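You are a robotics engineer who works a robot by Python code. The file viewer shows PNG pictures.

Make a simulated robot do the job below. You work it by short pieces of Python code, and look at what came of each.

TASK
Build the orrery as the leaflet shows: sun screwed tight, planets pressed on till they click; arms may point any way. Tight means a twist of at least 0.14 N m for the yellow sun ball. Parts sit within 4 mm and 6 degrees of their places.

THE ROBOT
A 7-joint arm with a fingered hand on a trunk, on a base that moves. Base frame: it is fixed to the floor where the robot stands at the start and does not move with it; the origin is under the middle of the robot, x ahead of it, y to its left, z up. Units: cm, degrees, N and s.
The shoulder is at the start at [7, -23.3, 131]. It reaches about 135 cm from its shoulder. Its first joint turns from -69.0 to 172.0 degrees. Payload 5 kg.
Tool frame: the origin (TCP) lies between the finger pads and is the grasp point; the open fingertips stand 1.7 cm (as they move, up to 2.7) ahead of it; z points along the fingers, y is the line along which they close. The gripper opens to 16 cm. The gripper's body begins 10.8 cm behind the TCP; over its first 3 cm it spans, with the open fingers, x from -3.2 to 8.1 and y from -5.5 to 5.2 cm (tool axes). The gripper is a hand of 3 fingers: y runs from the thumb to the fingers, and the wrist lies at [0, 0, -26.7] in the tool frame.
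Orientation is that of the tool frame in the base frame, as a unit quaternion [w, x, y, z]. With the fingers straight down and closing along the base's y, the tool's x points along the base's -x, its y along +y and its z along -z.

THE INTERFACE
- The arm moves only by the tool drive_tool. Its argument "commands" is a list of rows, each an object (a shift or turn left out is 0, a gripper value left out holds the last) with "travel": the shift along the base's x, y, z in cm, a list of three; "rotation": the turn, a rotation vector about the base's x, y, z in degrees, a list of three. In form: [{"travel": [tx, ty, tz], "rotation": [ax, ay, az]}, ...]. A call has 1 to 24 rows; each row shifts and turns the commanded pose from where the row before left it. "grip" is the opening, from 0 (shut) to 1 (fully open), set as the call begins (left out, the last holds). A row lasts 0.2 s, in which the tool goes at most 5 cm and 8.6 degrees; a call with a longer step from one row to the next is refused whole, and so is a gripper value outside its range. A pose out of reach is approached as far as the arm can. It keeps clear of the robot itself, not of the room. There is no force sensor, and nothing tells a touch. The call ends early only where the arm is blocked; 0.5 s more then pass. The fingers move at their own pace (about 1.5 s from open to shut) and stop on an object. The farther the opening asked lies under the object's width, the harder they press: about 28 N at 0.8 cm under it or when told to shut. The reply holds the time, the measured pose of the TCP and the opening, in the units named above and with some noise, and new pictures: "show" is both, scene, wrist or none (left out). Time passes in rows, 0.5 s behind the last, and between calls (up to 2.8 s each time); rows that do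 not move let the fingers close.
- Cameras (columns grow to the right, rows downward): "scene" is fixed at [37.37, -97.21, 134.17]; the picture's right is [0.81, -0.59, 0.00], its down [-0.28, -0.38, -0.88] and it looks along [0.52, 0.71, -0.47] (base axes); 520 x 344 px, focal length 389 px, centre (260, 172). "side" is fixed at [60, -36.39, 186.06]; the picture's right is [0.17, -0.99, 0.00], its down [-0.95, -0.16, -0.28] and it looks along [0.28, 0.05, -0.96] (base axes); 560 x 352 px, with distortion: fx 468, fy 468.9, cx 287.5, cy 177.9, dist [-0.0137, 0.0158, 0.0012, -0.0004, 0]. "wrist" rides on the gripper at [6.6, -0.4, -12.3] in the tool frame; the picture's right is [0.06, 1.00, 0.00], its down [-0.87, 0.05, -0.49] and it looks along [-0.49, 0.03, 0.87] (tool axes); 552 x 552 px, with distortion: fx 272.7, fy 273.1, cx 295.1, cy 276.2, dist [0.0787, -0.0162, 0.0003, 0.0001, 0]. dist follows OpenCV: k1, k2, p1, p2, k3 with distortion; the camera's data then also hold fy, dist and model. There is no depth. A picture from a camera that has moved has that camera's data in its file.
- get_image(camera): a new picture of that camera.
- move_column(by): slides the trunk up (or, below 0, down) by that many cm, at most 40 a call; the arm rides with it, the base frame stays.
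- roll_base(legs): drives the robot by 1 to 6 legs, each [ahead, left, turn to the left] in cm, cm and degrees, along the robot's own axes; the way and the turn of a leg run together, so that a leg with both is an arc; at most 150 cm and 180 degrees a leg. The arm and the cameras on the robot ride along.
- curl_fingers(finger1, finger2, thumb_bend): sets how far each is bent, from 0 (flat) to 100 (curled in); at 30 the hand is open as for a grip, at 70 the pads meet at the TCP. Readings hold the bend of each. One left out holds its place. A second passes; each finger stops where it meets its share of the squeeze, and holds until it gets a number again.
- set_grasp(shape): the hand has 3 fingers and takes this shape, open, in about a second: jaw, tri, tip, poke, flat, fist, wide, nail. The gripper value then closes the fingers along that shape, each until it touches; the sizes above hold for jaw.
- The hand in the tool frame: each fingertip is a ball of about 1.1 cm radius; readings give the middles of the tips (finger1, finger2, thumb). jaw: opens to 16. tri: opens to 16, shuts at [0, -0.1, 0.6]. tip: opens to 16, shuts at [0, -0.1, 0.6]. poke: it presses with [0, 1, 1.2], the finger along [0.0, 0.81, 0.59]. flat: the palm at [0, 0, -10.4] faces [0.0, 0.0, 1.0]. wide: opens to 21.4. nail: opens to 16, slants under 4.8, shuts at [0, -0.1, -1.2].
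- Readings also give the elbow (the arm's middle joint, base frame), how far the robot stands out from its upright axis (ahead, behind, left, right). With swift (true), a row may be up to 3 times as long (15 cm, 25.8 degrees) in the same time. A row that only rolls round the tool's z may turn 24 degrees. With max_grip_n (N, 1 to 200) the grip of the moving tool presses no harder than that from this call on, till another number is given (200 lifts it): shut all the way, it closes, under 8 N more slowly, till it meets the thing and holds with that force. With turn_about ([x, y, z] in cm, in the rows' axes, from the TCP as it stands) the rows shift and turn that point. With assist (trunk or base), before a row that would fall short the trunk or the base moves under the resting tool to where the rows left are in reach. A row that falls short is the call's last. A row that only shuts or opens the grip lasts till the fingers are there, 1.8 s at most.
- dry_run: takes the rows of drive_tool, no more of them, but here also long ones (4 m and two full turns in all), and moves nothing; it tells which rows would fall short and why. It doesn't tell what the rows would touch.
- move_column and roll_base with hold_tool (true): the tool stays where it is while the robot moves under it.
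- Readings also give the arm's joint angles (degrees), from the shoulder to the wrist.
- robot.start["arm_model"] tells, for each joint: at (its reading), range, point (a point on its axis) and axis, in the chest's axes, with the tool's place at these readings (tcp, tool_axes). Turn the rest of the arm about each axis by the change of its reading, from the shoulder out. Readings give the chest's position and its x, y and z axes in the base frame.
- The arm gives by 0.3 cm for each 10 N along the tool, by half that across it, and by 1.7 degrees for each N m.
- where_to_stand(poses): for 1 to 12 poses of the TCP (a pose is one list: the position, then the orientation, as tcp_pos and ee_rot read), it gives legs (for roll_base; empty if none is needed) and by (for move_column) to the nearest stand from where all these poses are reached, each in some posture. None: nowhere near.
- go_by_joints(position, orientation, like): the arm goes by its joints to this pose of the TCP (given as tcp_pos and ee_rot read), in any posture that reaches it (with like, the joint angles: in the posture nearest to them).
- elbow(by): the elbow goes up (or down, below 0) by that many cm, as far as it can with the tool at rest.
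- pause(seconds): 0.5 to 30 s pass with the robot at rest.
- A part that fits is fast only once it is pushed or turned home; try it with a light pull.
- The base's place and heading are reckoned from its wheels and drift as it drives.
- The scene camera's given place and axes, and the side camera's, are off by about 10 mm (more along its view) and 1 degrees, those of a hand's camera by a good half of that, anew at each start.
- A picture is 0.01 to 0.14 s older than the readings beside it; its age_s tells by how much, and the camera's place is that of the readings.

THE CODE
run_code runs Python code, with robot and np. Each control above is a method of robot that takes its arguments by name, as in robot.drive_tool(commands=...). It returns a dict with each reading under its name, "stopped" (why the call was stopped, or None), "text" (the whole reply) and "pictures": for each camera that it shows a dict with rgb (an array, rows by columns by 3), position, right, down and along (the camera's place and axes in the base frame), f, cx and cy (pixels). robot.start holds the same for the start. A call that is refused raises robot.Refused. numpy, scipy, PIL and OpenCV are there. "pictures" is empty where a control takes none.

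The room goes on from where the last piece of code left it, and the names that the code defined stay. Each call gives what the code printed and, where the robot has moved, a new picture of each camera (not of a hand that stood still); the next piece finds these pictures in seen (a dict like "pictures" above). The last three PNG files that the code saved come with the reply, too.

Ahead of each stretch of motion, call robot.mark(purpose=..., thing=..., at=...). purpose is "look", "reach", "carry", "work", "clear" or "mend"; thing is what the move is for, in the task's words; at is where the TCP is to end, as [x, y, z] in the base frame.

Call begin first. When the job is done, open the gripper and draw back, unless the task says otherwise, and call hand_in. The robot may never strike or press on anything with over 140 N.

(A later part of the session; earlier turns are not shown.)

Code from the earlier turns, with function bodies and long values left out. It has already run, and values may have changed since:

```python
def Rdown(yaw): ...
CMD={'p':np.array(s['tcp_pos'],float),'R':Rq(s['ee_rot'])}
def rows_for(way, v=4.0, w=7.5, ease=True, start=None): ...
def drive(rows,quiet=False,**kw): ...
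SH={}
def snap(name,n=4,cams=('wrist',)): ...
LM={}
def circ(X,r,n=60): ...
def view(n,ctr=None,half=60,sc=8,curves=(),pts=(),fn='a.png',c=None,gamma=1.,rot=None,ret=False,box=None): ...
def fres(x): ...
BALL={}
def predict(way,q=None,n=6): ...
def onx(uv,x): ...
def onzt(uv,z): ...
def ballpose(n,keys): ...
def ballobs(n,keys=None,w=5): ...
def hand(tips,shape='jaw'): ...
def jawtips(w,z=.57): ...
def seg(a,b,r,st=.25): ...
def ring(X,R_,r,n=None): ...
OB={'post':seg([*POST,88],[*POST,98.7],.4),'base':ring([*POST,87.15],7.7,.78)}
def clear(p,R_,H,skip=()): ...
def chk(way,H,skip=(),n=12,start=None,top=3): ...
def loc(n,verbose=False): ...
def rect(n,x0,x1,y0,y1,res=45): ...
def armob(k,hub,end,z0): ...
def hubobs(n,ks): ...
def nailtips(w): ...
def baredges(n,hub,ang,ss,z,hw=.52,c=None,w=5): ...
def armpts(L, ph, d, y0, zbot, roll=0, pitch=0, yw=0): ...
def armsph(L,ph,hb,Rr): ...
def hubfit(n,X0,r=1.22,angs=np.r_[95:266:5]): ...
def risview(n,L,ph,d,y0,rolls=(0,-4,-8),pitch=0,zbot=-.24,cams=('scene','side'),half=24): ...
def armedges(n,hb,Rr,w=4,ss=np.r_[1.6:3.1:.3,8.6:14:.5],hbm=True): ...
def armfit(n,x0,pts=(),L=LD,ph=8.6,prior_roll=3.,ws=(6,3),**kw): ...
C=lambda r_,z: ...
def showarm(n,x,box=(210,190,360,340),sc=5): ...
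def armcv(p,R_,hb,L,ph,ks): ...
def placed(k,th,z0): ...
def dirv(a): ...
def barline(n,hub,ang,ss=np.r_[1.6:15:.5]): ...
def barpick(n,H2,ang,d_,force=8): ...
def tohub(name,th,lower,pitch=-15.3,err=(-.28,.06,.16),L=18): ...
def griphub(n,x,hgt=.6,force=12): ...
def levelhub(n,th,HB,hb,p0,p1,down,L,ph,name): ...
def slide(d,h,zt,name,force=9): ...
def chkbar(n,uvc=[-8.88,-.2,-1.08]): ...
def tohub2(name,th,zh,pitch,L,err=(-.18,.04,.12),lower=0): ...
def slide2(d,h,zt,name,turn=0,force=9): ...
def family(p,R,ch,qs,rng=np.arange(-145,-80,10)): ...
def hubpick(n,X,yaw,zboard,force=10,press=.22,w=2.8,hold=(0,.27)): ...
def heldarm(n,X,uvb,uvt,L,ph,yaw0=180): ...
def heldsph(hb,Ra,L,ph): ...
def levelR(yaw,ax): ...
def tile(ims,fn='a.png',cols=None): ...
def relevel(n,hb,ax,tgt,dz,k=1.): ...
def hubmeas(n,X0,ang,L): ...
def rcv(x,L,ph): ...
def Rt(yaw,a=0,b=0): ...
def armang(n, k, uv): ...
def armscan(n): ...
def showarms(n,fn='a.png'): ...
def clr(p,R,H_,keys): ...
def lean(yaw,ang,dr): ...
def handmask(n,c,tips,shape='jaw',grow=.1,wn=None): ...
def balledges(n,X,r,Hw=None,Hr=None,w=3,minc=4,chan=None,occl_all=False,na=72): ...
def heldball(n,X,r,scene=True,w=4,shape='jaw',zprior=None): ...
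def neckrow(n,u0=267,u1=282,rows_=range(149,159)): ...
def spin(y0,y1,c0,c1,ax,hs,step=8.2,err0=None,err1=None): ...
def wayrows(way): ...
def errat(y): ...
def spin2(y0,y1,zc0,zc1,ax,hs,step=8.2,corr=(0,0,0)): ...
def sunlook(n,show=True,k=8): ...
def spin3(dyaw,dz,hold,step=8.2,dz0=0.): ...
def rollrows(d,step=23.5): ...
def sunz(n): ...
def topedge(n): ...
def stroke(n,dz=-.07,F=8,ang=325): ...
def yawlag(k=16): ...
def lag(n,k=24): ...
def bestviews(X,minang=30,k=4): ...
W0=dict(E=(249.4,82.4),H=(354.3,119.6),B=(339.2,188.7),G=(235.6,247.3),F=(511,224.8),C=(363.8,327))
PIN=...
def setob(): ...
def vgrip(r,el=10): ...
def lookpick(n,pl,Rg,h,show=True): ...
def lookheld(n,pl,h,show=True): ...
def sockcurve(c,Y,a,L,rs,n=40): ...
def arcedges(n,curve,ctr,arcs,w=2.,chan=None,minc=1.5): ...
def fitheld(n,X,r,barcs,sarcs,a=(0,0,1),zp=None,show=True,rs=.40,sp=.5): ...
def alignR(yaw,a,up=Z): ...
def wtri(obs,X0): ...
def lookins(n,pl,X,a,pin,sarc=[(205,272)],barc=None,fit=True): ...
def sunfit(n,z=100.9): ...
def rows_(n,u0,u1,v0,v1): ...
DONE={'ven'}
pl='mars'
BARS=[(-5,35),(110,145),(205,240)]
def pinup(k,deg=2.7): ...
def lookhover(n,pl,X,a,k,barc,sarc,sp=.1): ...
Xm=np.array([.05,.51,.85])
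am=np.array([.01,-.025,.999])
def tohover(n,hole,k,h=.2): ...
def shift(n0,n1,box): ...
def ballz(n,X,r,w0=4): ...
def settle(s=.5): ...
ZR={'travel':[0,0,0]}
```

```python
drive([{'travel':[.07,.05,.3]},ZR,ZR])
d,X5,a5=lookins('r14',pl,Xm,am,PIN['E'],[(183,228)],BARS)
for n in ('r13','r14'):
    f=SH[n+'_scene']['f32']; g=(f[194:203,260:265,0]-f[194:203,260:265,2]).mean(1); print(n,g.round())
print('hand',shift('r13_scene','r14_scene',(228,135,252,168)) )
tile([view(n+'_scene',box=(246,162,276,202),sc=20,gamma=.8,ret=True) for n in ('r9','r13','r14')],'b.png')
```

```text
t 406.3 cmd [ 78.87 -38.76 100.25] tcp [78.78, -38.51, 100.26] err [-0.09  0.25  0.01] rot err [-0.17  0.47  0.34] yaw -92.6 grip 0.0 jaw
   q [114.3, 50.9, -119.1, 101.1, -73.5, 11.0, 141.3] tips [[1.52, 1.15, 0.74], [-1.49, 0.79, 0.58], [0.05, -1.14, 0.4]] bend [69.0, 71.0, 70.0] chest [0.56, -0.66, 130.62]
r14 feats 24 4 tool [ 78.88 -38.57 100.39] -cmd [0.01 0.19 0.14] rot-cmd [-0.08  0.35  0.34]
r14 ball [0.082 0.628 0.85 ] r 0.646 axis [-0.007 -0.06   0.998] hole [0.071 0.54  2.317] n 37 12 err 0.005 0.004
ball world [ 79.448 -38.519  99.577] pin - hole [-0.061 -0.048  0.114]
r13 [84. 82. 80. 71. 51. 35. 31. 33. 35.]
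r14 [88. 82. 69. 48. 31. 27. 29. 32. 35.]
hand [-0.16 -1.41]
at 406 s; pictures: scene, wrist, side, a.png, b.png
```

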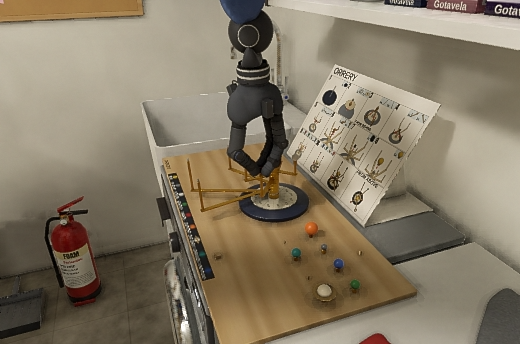

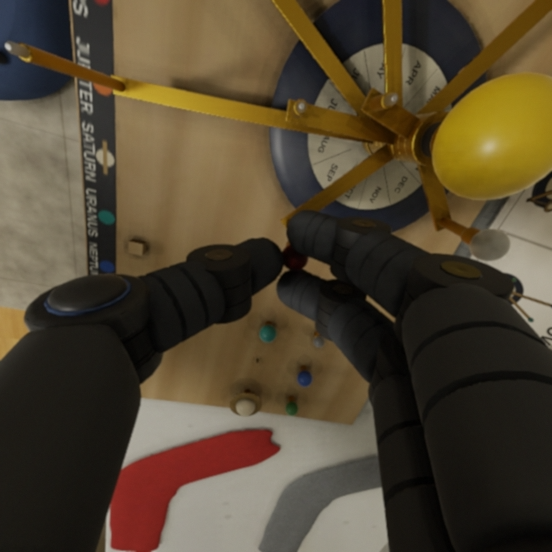

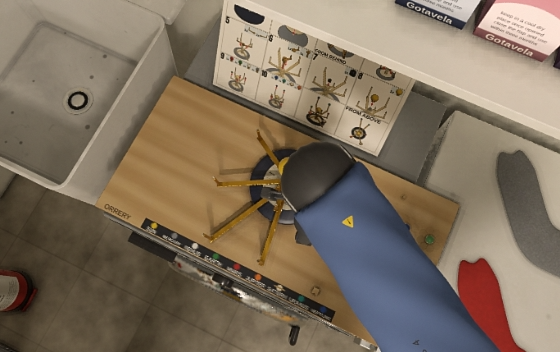

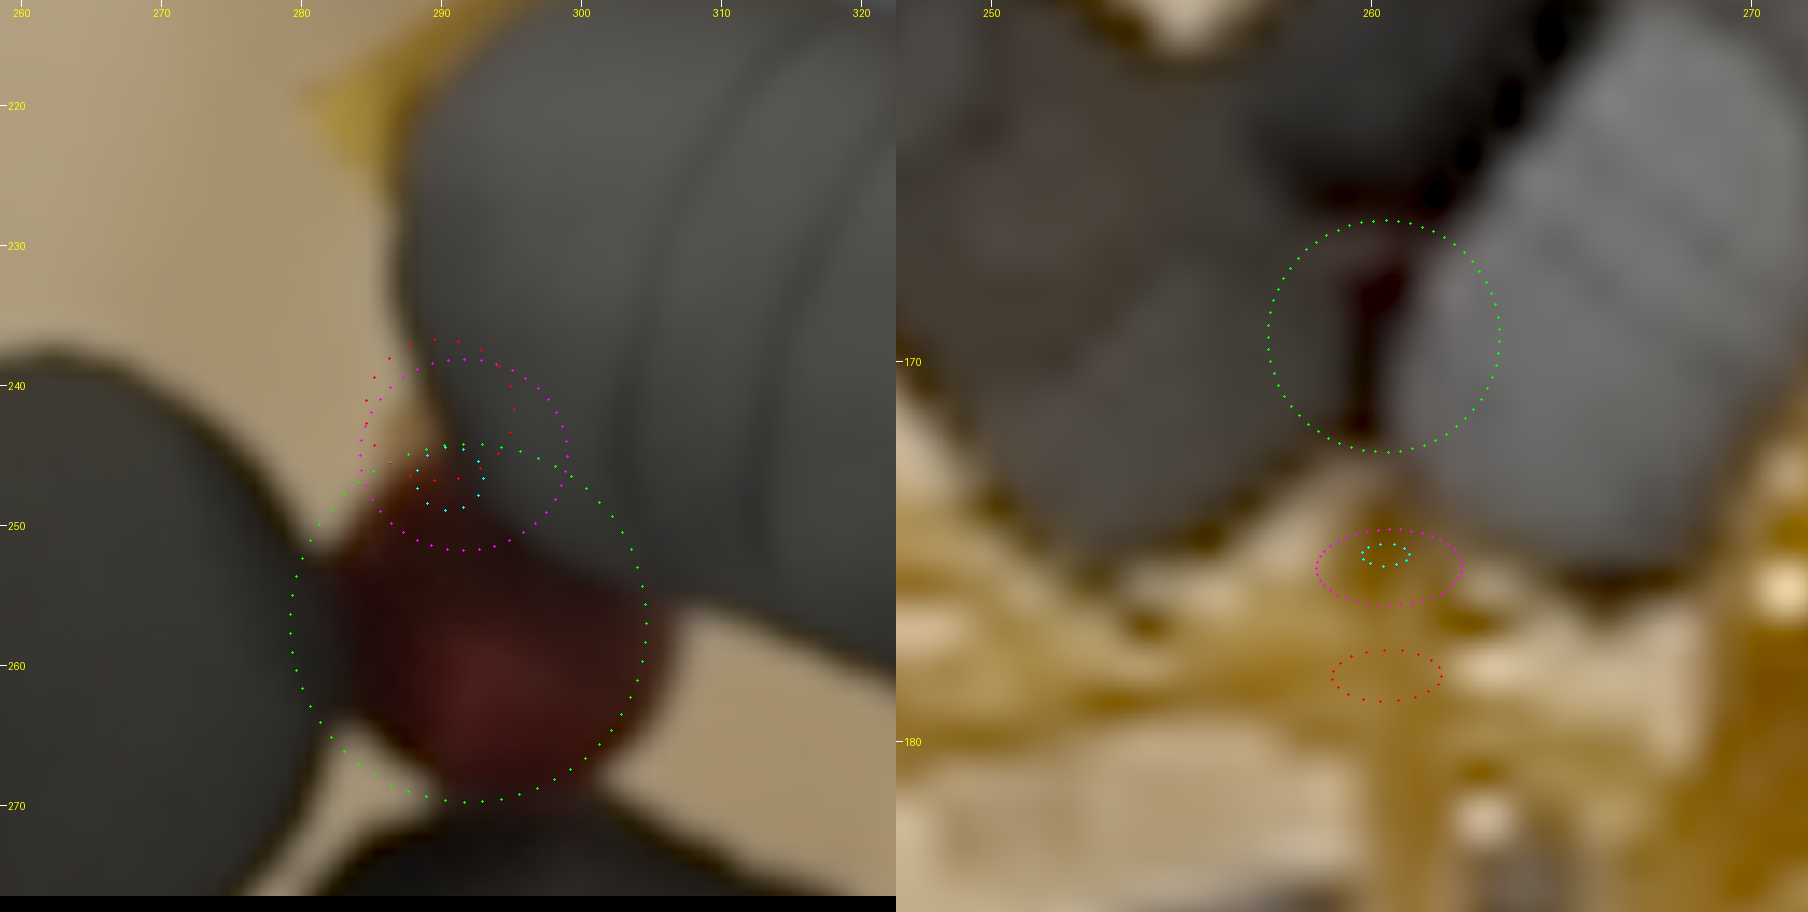

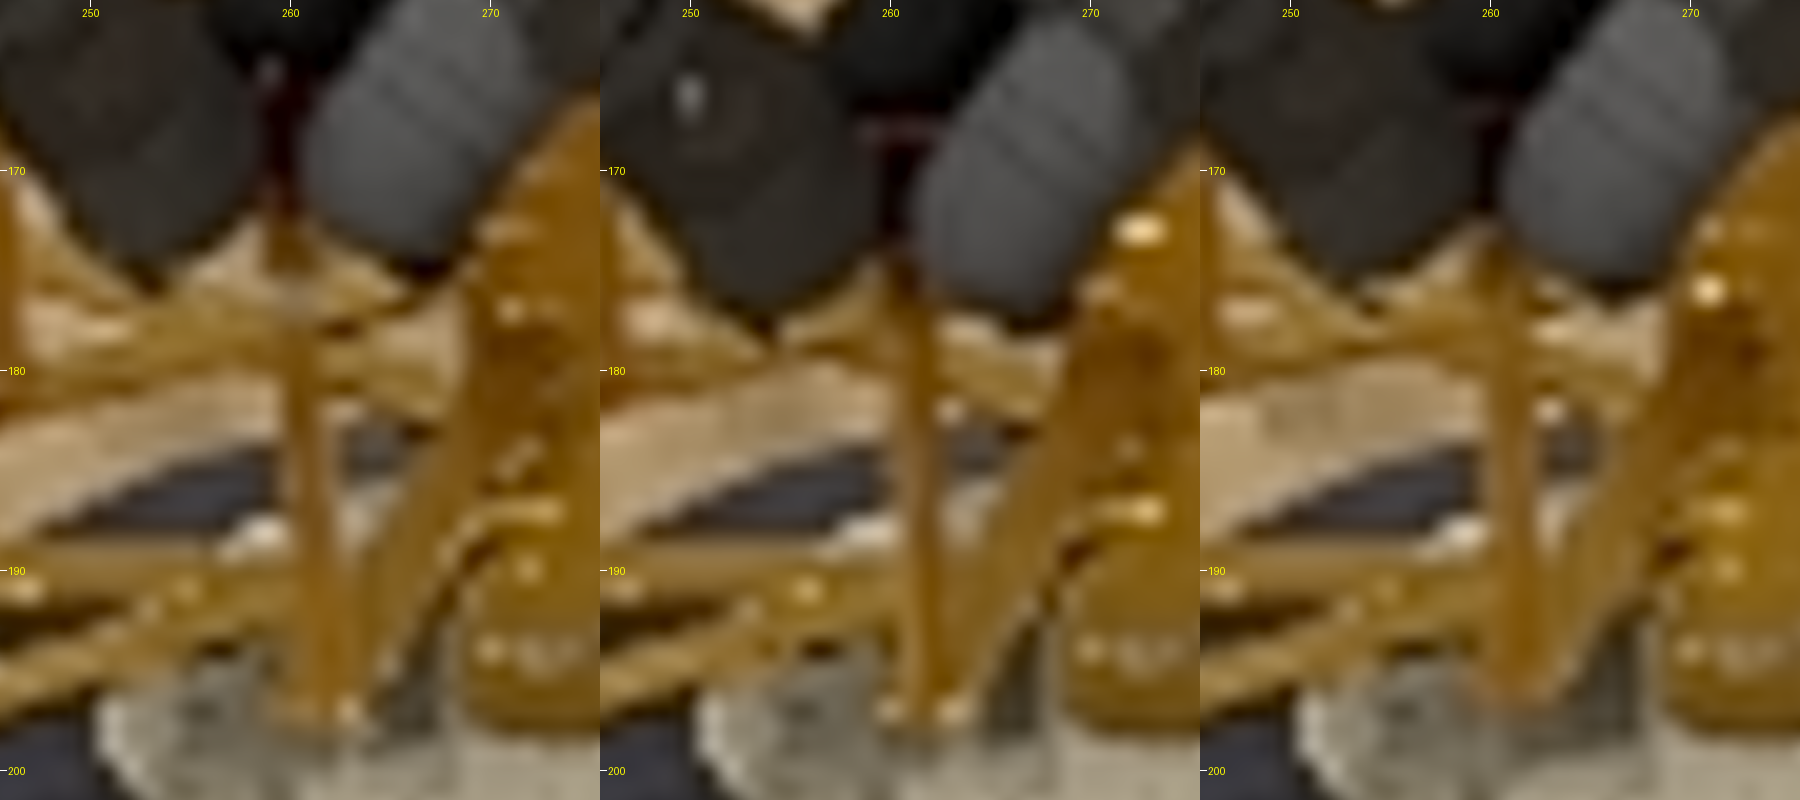

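```python
drive([{'travel':[.27,.14,.26]},{'travel':[0,0,.24]},ZR,ZR])
d,X5,a5=lookins('r15',pl,Xm,am,PIN['E'],[(183,228)],BARS)
for n in ('r13','r14','r15'):
    f=SH[n+'_scene']['f32']; g=(f[192:203,260:265,0]-f[192:203,260:265,2]).mean(1); print(n,g.round())
print('hand',shift('r14_scene','r15_scene',(228,135,252,168)) ); rows_('r15',256,266,170,180)
tile([view(n+'_scene',box=(246,162,276,202),sc=20,gamma=.8,ret=True) for n in ('r9','r14','r15')],'b.png')
```

```text
t 407.2 cmd [ 79.14 -38.62 100.75] tcp [79.06, -38.49, 100.9] err [-0.08  0.13  0.15] rot err [-0.17  0.47  0.34] yaw -92.6 grip 0.0 jaw
   q [114.5, 50.6, -118.8, 100.7, -73.9, 11.4, 141.2] tips [[1.45, 0.92, 0.49], [-1.54, 0.66, 0.6], [-0.06, -0.95, 0.35]] bend [71.0, 71.0, 71.0] chest [0.51, -0.67, 130.62]
r15 feats 23 4 tool [ 79.11 -38.42 100.97] -cmd [-0.03  0.21  0.22] rot-cmd [-0.18  0.36  0.38]
r15 ball [0.102 0.424 0.85 ] r 0.643 axis [ 0.291 -0.04   0.956] hole [0.53  0.365 2.255] n 21 8 err 0.014 0.001
ball world [ 79.675 -38.366 100.163] pin - hole [-0.287 -0.199 -0.471]
r13 [92. 89. 84. 82. 80. 71. 51. 35. 31. 33. 35.]
r14 [96. 93. 88. 82. 69. 48. 31. 27. 29. 32. 35.]
r15 [90. 85. 79. 79. 83. 81. 61. 40. 33. 34. 35.]
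hand [ 0.58 -3.45]
r15 [256, 257, 258, 259, 260, 261, 262, 263, 264, 265]
170 [25 25 27 28  2  6 60 57 58 58] [ 9 10  9  9  8  7  6  5  5  5]
171 [18 21 18  5  0  0 36 45 44 44] [17 20 19 17 12 14 16 14 11  9]
172 [47 69 12  0  0  1  1 16 32 22] [33 38 37 23 24 34 34 33 29 22]
173 [ 96 106  61   7   7  10   0  37 120  55] [51 58 56 54 54 56 52 56 53 45]
174 [ 79  89  96  46  17  10  20 100 111 126] [65 69 69 70 72 74 74 75 74 69]
175 [80 82 87 45 18 18 11 50 64 35] [74 75 76 80 84 86 85 85 85 84]
176 [43 71 82 41  6  6  4 25 36 30] [84 83 83 87 91 92 90 88 88 86]
177 [27 31 34 30  4  5  6 24 18  7] [94 92 92 93 95 95 92 87 84 81]
178 [30 30 31 37  6  5  8  0 31 55] [99 99 99 99 99 98 93 78 81 77]
179 [30 25 21 24 19  7  9 35 45 69] [ 98  98  99  99  99 100  96  90  84  80]
at 407 s; pictures: scene, wrist, side, a.png, b.png
```

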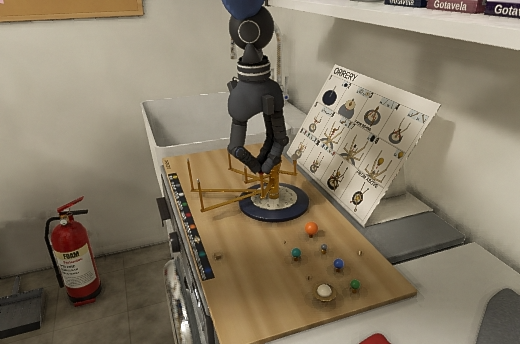

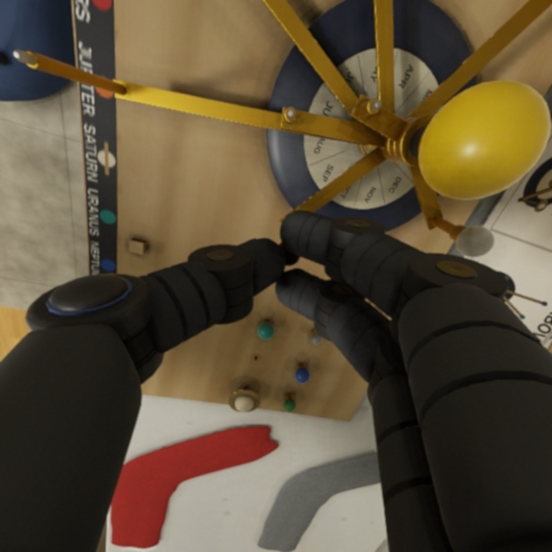

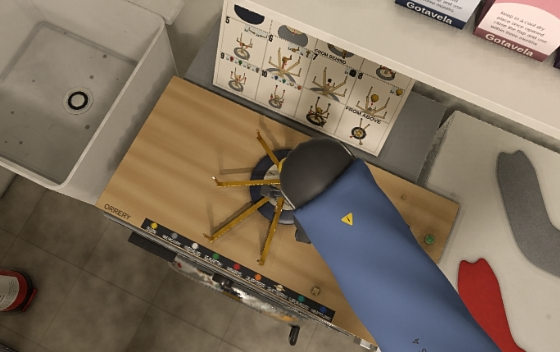

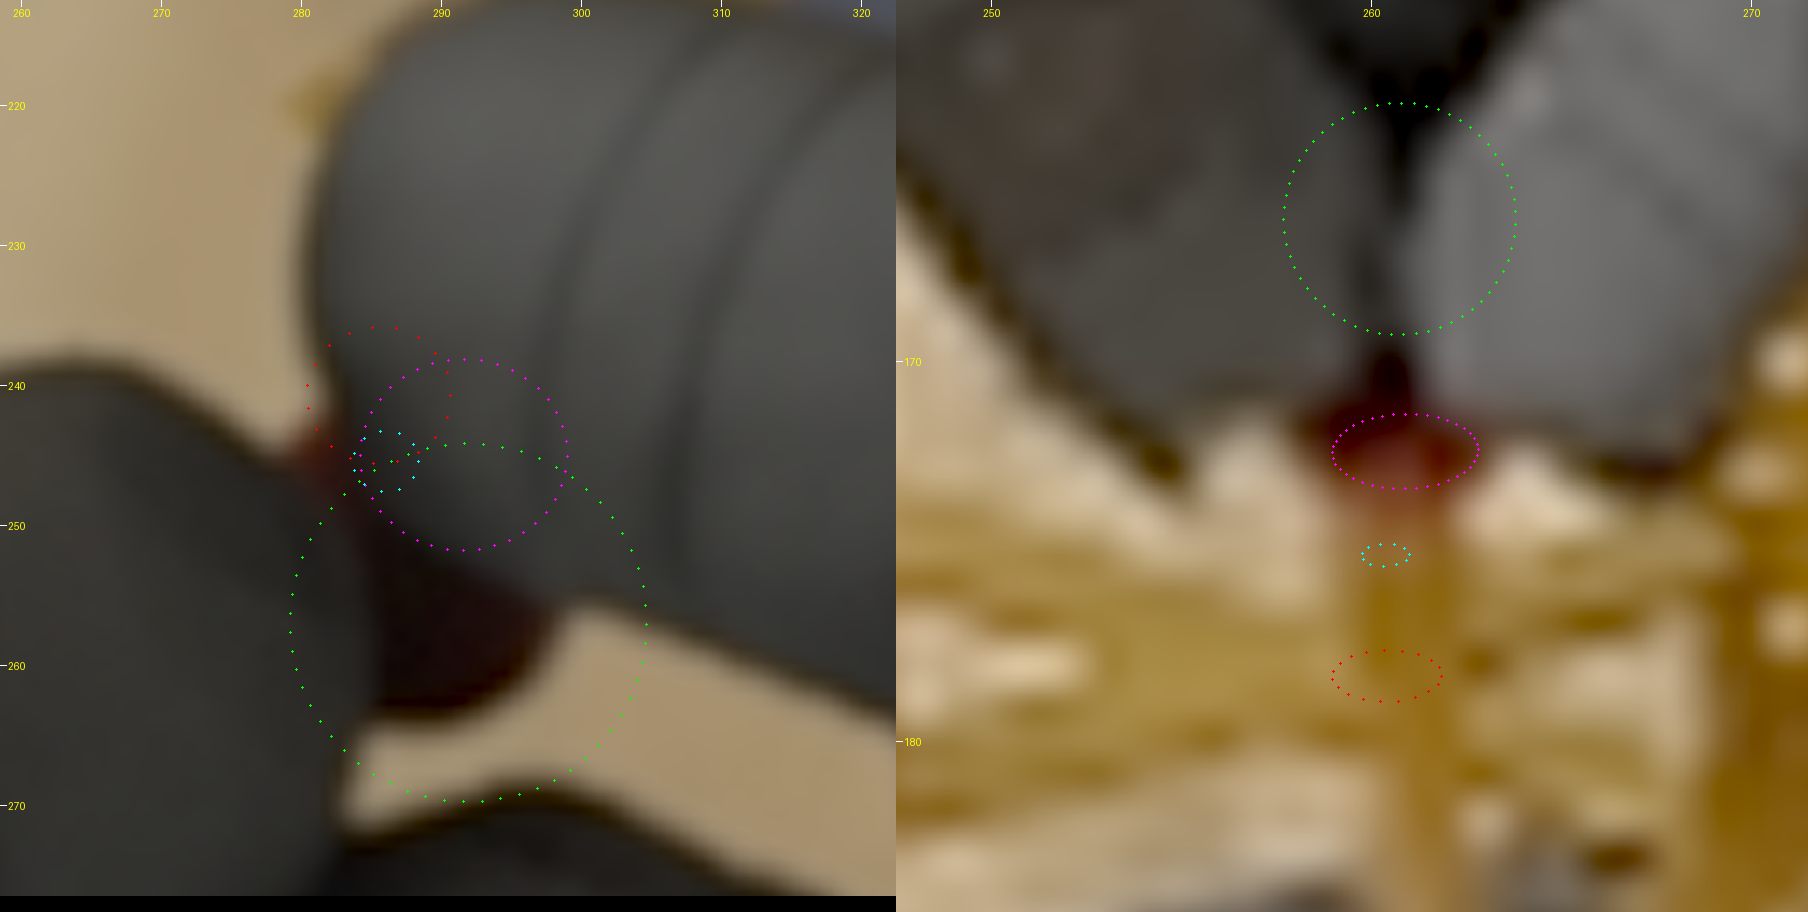

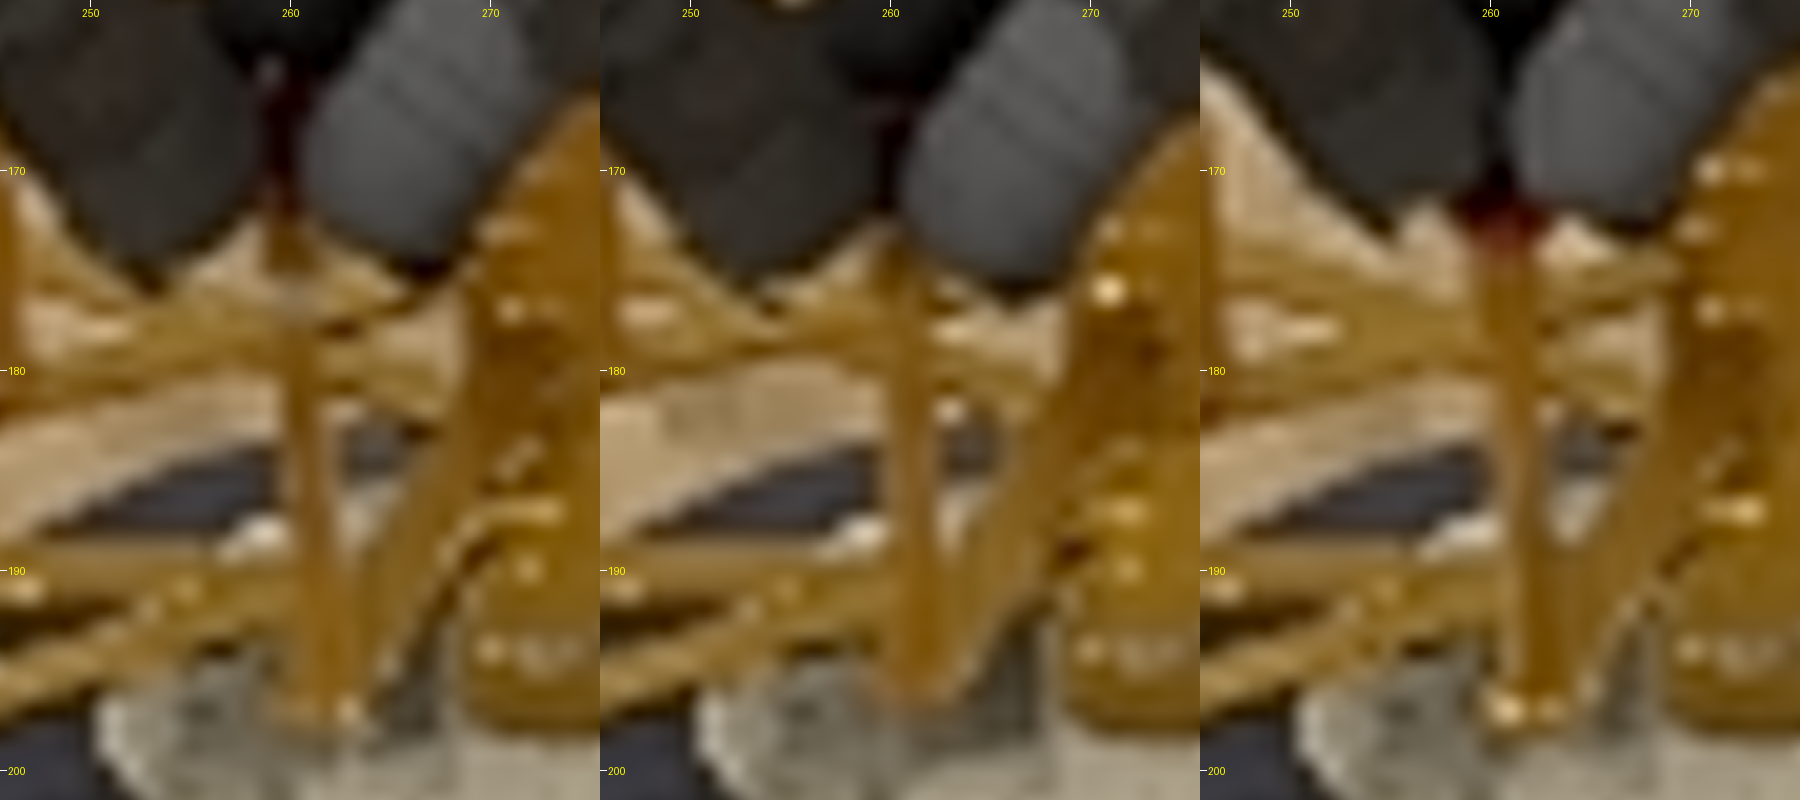

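```python
DONE.add('mars'); OB['mars']=np.array([[79.4,-38.55,99.25,.65]])
tile([view('r15',(290,115),half=14,sc=20,gamma=.8,ret=True),view('r15',(375,105),half=14,sc=20,gamma=.8,ret=True),view('r0_scene',box=(238,152,266,180),sc=20,gamma=.8,ret=True,curves=[circ(PIN['H'],.13,8),circ(PIN['B'],.13,8)])])
PIN['B']=np.array([83.5,-31.95,98.35]); PIN['H']=np.array([79.75,-32.2,98.15]); POST2=np.array([86.76,-33.52]); setob()
tm=[[1.5,1.15,.58],[-1.5,.9,.58],[0,-1.2,.52]]; Hm=hand(tm); hmer=np.array([.05,.51,.8])
res=[]
for yaw in range(-120,211,5):
    for ang in (0,5,10,14):
        for dr in ([0] if ang==0 else range(0,360,15)):
            R=lean(yaw,ang,dr); m=min(clr(PIN['B']+[0,0,1.49+dz]-R.apply(hmer),R,Hm,['sun','neck','risH','post'])[0] for dz in (.25,-.3,-.85))
            res.append((round(float(m),2),yaw,ang,dr))
for ang in (0,5,10,14): print(ang,sorted([r for r in res if r[2]==ang and r[1]<60],reverse=True)[:3],sorted([r for r in res if r[2]==ang and r[1]>60],reverse=True)[:3])
```

```text
0 [(-0.31, 5, 0, 0), (-0.43, 10, 0, 0), (-0.43, 0, 0, 0)] [(-0.09, 125, 0, 0), (-0.22, 130, 0, 0), (-0.27, 120, 0, 0)]
5 [(-0.29, 5, 5, 120), (-0.29, 5, 5, 105), (-0.29, 5, 5, 90)] [(-0.07, 125, 5, 195), (-0.07, 125, 5, 180), (-0.08, 125, 5, 210)]
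10 [(-0.22, 10, 10, 180), (-0.22, 10, 10, 165), (-0.23, 10, 10, 195)] [(-0.05, 125, 10, 195), (-0.06, 125, 10, 180), (-0.06, 125, 10, 165)]
14 [(-0.17, 10, 14, 180), (-0.18, 10, 14, 165), (-0.19, 10, 14, 195)] [(-0.03, 120, 14, 135), (-0.03, 120, 14, 120), (-0.04, 125, 14, 195)]
at 407 s; pictures: a.png
```

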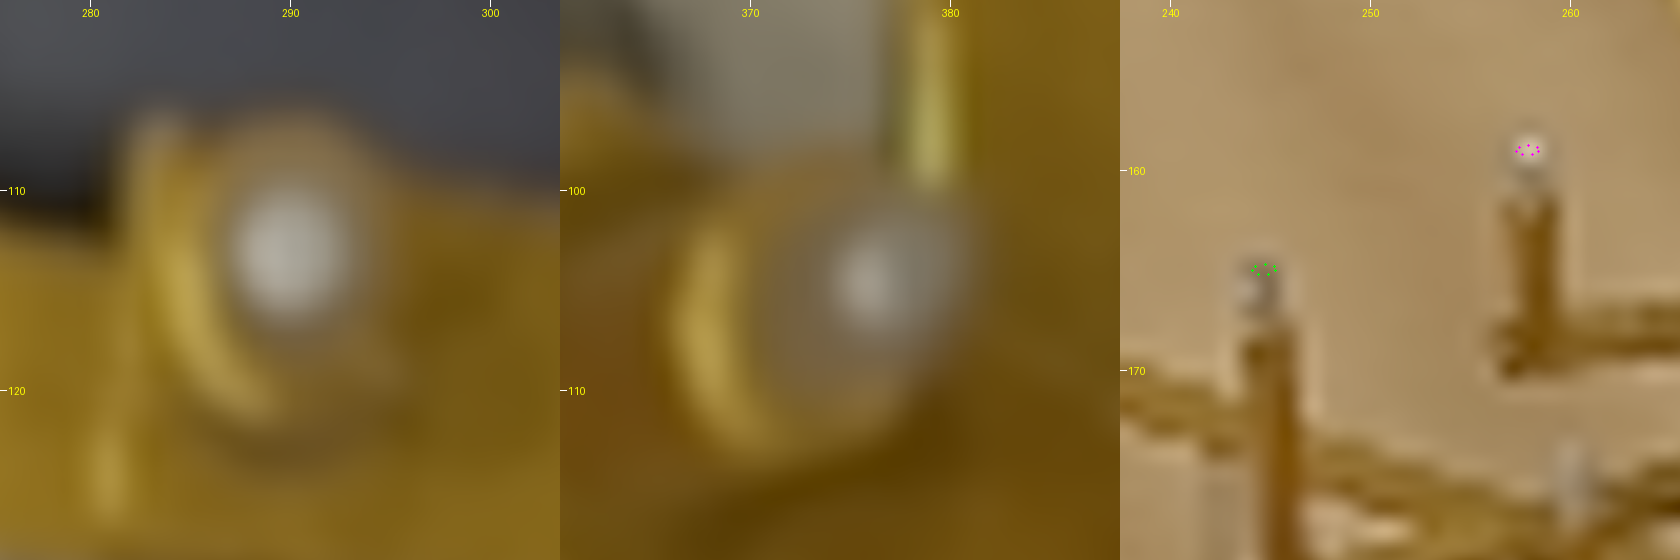

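```python
X,e=wtri([('r15',(290,113.3),.4),('r0_scene',(244.6,164.6),np.array([.25,.4])),('q0',W0['H'],1.)],PIN['H']); print('H',X.round(3),e,np.linalg.norm(X[:2]-POST2)); PIN['H']=X
X,e=wtri([('r15',(377.3,104.3),.5),('r0_scene',(257.9,158.4),np.array([.25,.4])),('q0',W0['B'],1.)],PIN['B']); print('B',X.round(3),e,np.linalg.norm(X[:2]-POST2)); PIN['B']=X
setob()
pl='mer'; hmer=np.array([.04,.5,.74]); Rg=Rdown(122); ERRP=np.array([0.,.3,.17]); pg=LM[pl]-Rg.apply(hmer)-ERRP
p0_=CMD['p'].copy()
way=[(p0_+[0,0,1.5],CMD['R']),(np.array([80.3,-42.5,103.]),Rdown(-45)),(np.array([82.,-48.,100.5]),Rdown(30)),(pg+[.1,1.2,7.],Rdown(100)),(pg+[0,0,3.2],Rg),(pg+[0,0,2.2],Rg)]
chk(way+[(pg,Rg)],hand(jawtips(1.6))); predict(way+[(pg,Rg)])
```

```text
H [ 79.671 -32.281  98.176] [('r15', [0.05, -0.05]), ('r0_scene', [-0.0, -0.02]), ('q0', [-0.44, -0.51])] 7.196695787132597
B [ 83.488 -31.949  98.438] [('r15', [0.17, -0.02]), ('r0_scene', [-0.11, 0.09]), ('q0', [-0.44, -0.7])] 3.6292690127769944
 -> [ 79.1 -38.6 102.3] [('mars', 0.58), ('risE', 1.67), ('sun', 2.52)]
 -> [ 80.3 -42.5 103. ] [('mars', 1.41), ('risE', 2.79), ('sun', 3.12)]
 -> [ 82.  -48.  100.5] [('mars', 1.99), ('risE', 3.38), ('sun', 5.06)]
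 -> [ 83.7 -53.   95.3] [('mars', 4.73), ('jup', 4.91), ('mer', 5.38)]
 -> [ 83.6 -54.2  91.5] [('mer', 2.03), ('nep', 2.43), ('jup', 2.49)]
 -> [ 83.6 -54.2  90.5] [('mer', 1.23), ('nep', 1.79), ('jup', 2.06)]
 -> [ 83.6 -54.2  88.3] [('mer', 0.23), ('nep', 0.53), ('ura', 1.44)]
[ 79.1 -38.6 102.3] -93 q [ 115.   51. -118.  101.  -74.   12.  141.] err 0.0 shelf 14.1
[ 80.3 -42.5 103. ] -45 q [ 118.   48. -125.   94.  -76.   18.   88.] err 0.0 shelf 10.2
[ 82.  -48.  100.5] 30 q [ 122.   47. -136.   90.  -68.   21.    9.] err 0.0 shelf 7.1
[ 83.7 -53.   95.3] 100 q [ 121.   44. -147.   85.  -58.   25.  -63.] err 0.0 shelf 5.4
[ 83.6 -54.2  91.5] 122 q [ 118.   44. -147.   84.  -56.   23.  -85.] err 0.0 shelf 5.6
[ 83.6 -54.2  90.5] 122 q [ 117.   44. -147.   84.  -55.   23.  -85.] err 0.0 shelf 6.1
[ 83.6 -54.2  88.3] 122 q [ 116.   44. -147.   83.  -54.   22.  -85.] err 0.0 shelf 6.2
at 407 s; pictures: none, as the robot has not moved
```

```python
robot.mark(purpose='reach',thing='Mercury (grey planet)',at=[float(x) for x in pg])
rows=rows_for(way,1.8,14.,True)+[ZR]; print(len(rows))
drive(rows,grip=1.6/16,swift=True)
d,Y_=lookpick('s1',pl,Rg,hmer)
snap('s1',12,('side',))
```

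```text
20
t 411.6 cmd [ 83.63 -54.22  90.52] tcp [83.51, -54.04, 90.61] err [-0.12  0.18  0.09] rot err [ 0.1  -0.06  0.36] yaw 122.4 grip 1.61 jaw
   q [108.0, 50.7, -126.4, 81.7, -69.3, 13.9, -92.4] tips [[1.48, 1.89, 0.58], [-1.51, 1.8, 0.66], [0.03, -1.87, 0.55]] bend [66.0, 66.0, 66.0] chest [0.54, -0.58, 131.13]
s1 feats 15 1 tool [ 83.63 -53.98  90.69] -cmd [0.   0.24 0.17] rot-cmd [0.04 0.08 0.33]
s1 ball in tool [-0.001  0.464  2.915] world [ 83.229 -54.224  87.771] n [53, 45] err 0.008
ball - hold point [ 0.006  0.055 -2.175] LM [ 83.22 -54.21  87.75]
at 412 s; pictures: scene, wrist, side, a.png
```

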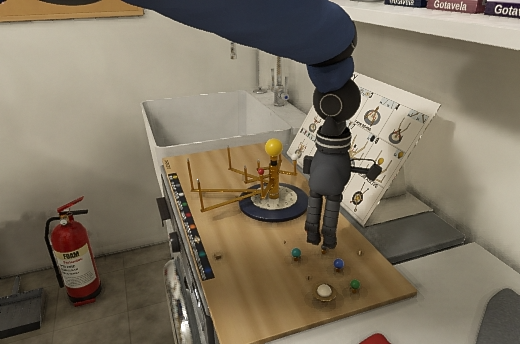

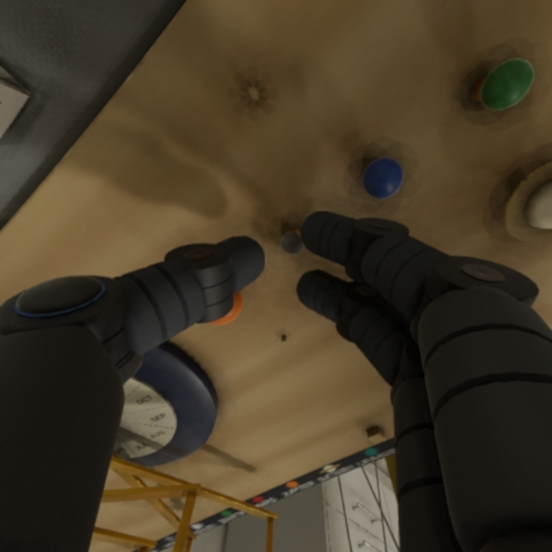

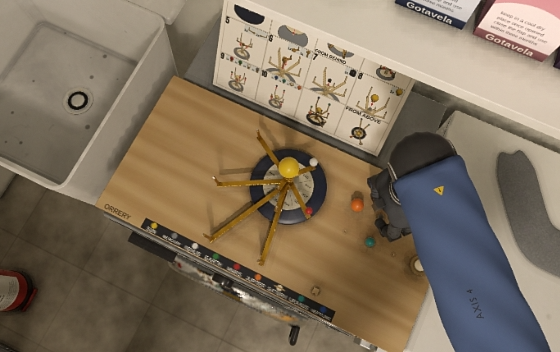

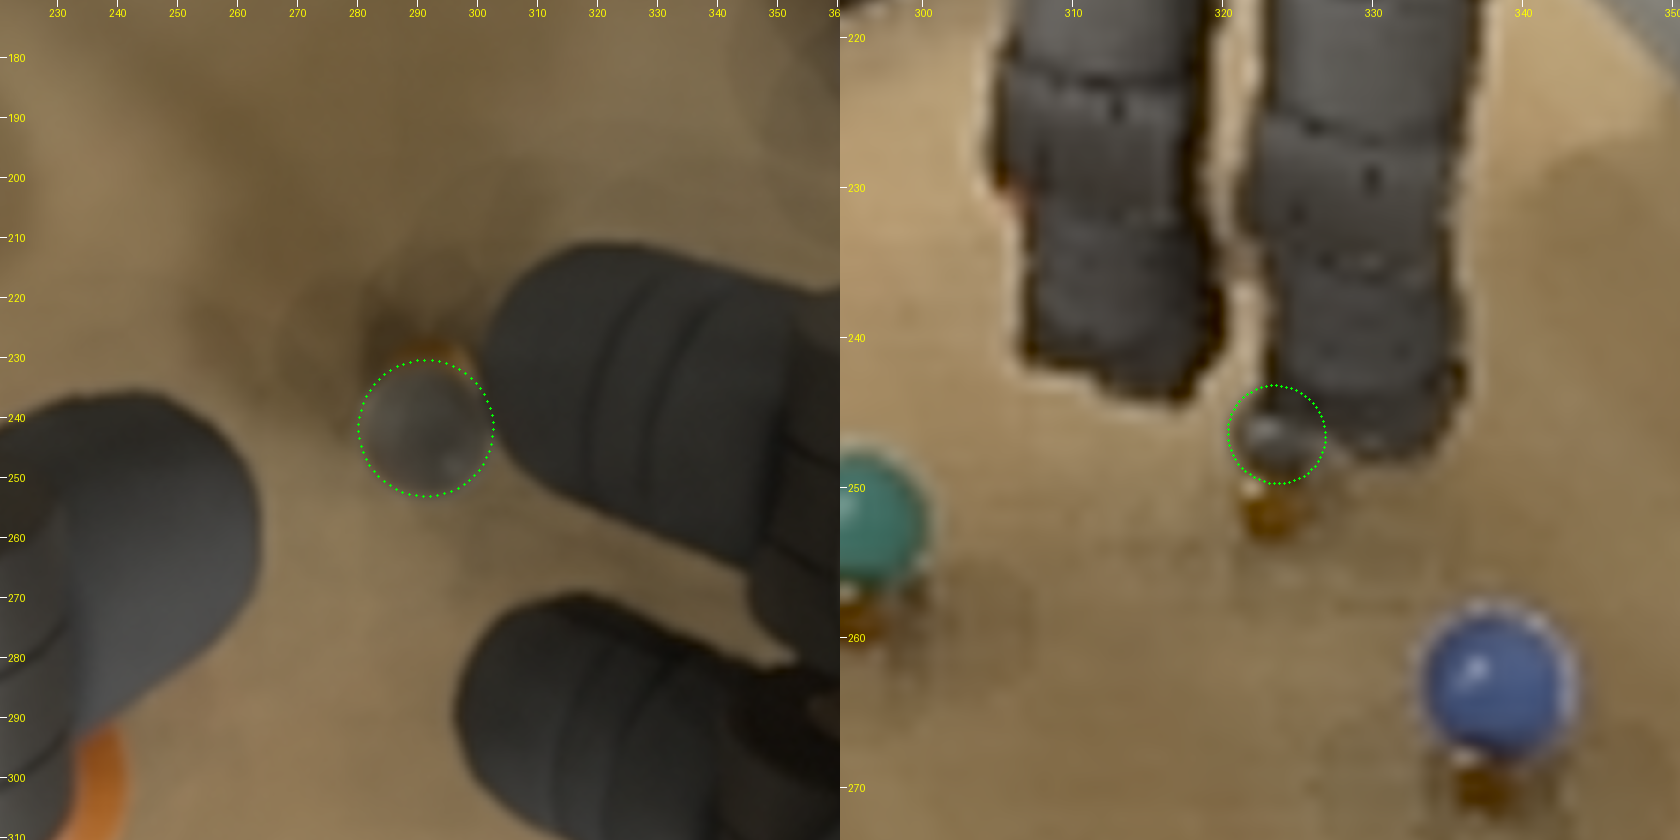

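```python
d=d+[0,0,.04]
drive([{'travel':[d[0],d[1],d[2]*.35]},{'travel':[0,0,d[2]*.4]},{'travel':[0,0,d[2]*.25]},ZR])
d,Y_=lookpick('s2',pl,Rg,hmer)
X2,a2=fitheld('s2',[.04,.5,.78],.63,[(0,200),(215,235),(310,359)],[(195,300)],show=False)
```

```text
t 412.9 cmd [ 83.63 -54.16  88.39] tcp [83.66, -54.08, 88.51] err [0.03 0.08 0.12] rot err [-0.06 -0.1   0.2 ] yaw 122.2 grip 1.61 jaw
   q [106.2, 50.6, -126.3, 81.2, -67.9, 13.3, -92.3] tips [[1.48, 1.89, 0.58], [-1.51, 1.8, 0.66], [0.03, -1.87, 0.55]] bend [66.0, 66.0, 66.0] chest [0.54, -0.59, 131.13]
s2 feats 12 1 tool [ 83.71 -54.01  88.62] -cmd [0.07 0.15 0.23] rot-cmd [-0.02  0.07  0.34]
s2 ball in tool [0.006 0.512 0.646] world [ 83.276 -54.294  87.975] n [69, 0] err 0.012
ball - hold point [-0.028  0.022  0.094] LM [ 83.22 -54.21  87.76]
s2 ball [-0.041  0.515  0.78 ] r 0.642 axis [-0.031 -0.035  0.999] hole [-0.086  0.464  2.248] n 89 26 err 0.008 0.006
at 413 s; pictures: scene, wrist, side, a.png
```

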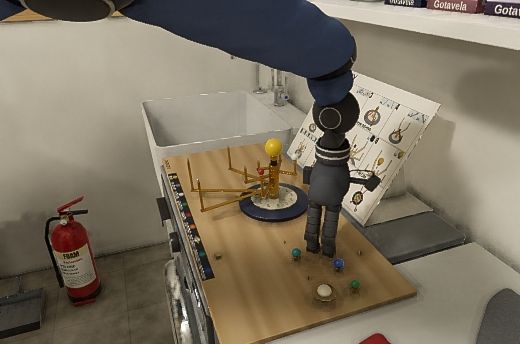

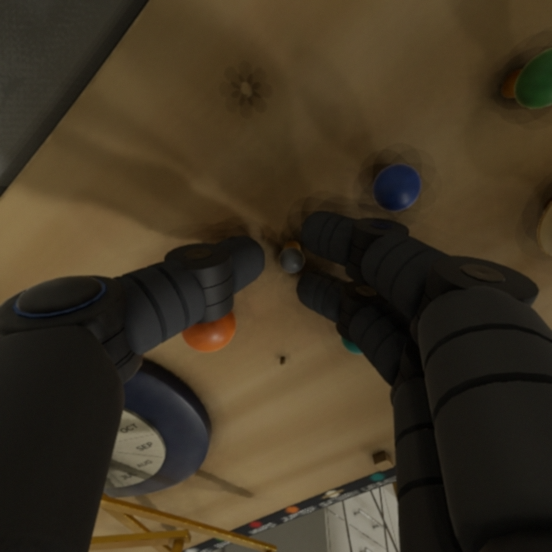

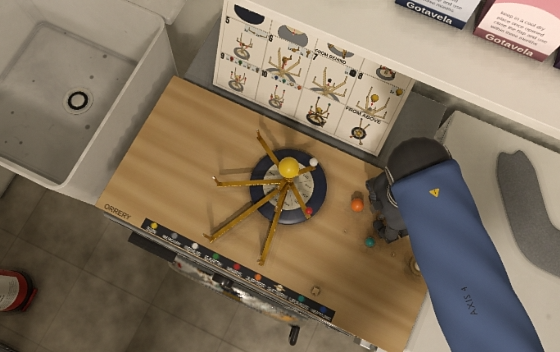

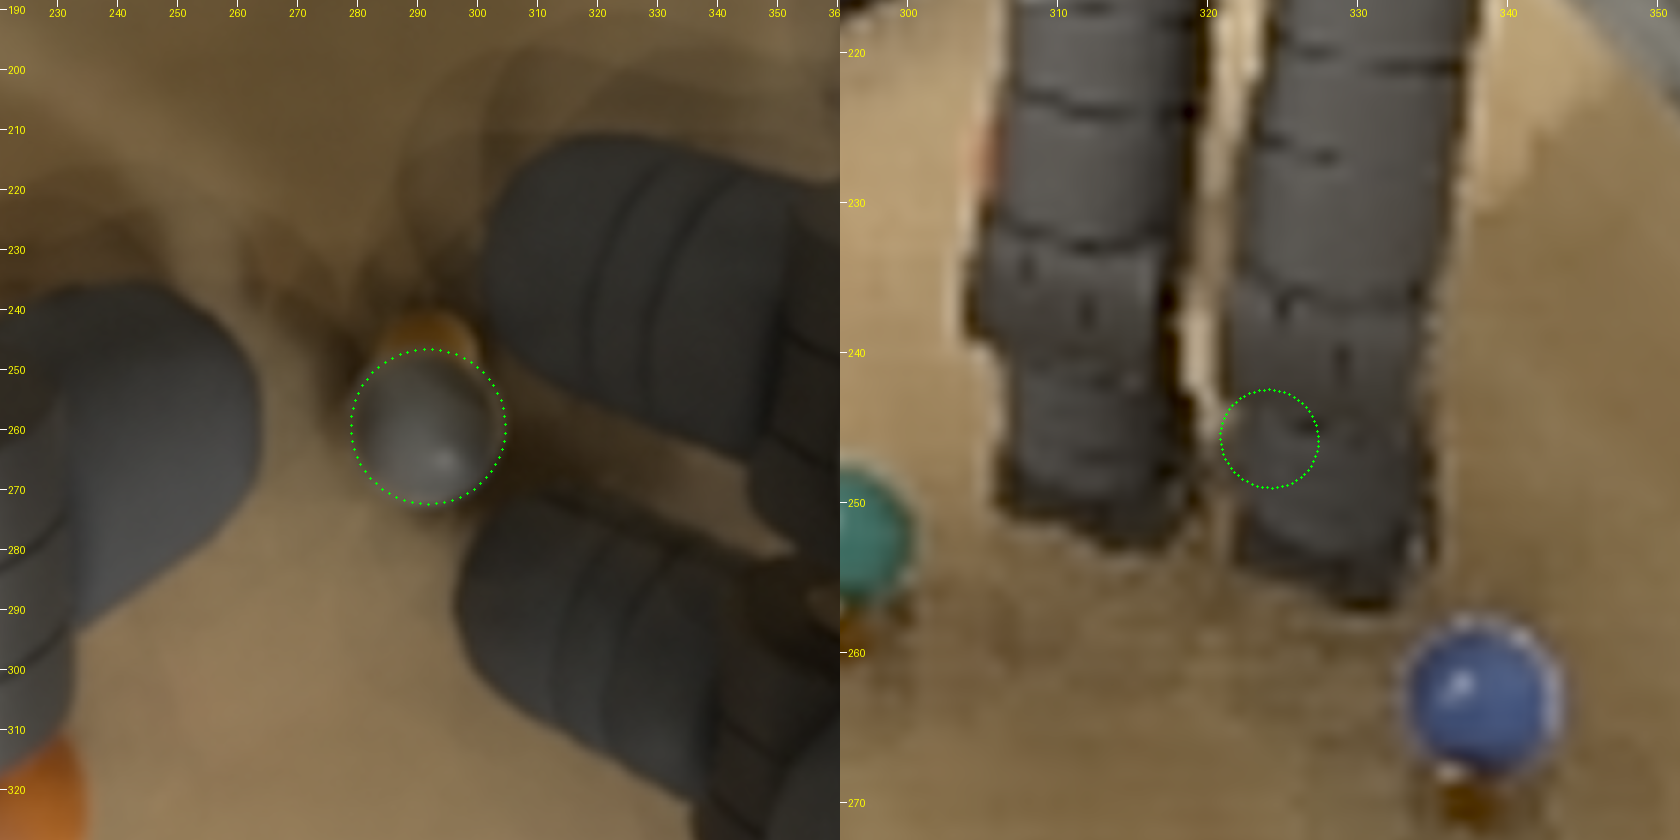

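```python
drive([{'travel':[-.045,.07,0]},ZR,ZR,ZR],grip=.2/16,max_grip_n=2.5)
BALL.pop('mer',None); OB.pop('mer',None)
snap('s3',8,('wrist',))
robot.mark(purpose='carry',thing='Mercury (grey planet)',at=[float(x) for x in PIN['B']+[0,0,1.6]])
drive([{'travel':[0,0,.4]},{'travel':[0,0,.8]},{'travel':[0,0,1.2]},{'travel':[0,0,1.0]}])
snap('s4',30,('wrist',)); snap('s4',20,('scene',)); loc('s4')
Xm,am=fitheld('s4',[.04,.52,.8],.63,BARS,[(183,228)],a=(0,-.01,1),sp=.1)
tile([view(n,(292,254),half=24,sc=12,gamma=.55,ret=True) for n in ('s2','s3','s4')],'b.png')
```

```text
t 414.4 cmd [ 83.59 -54.09  88.39] tcp [83.55, -53.95, 88.48] err [-0.04  0.14  0.09] rot err [-0.06 -0.1   0.2 ] yaw 122.2 grip 0.01 jaw
   q [106.2, 50.6, -126.3, 81.3, -67.9, 13.2, -92.2] tips [[1.65, 0.85, 0.55], [-1.51, 1.1, 0.62], [0.02, -0.91, 0.54]] bend [71.0, 70.0, 70.0] chest [0.54, -0.57, 131.13]
t 415.8 cmd [ 83.59 -54.09  91.79] tcp [83.61, -53.8, 91.95] err [0.02 0.29 0.16] rot err [-0.06 -0.1   0.2 ] yaw 122.2 grip 0.01 jaw
   q [108.5, 50.9, -125.6, 81.8, -70.6, 14.0, -92.5] tips [[1.65, 0.85, 0.55], [-1.51, 1.1, 0.62], [0.02, -0.91, 0.54]] bend [71.0, 70.0, 70.0] chest [0.55, -0.6, 131.12]
s4 feats 21 1 tool [ 83.73 -53.88  92.08] -cmd [0.15 0.22 0.29] rot-cmd [ 0.02 -0.09  0.34]
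s4 ball [0.073 0.673 0.8  ] r 0.652 axis [ 0.   -0.01  1.  ] hole [0.073 0.659 2.27 ] n 34 0 err 0.018 0
at 416 s; pictures: scene, wrist, side, a.png, b.png
```

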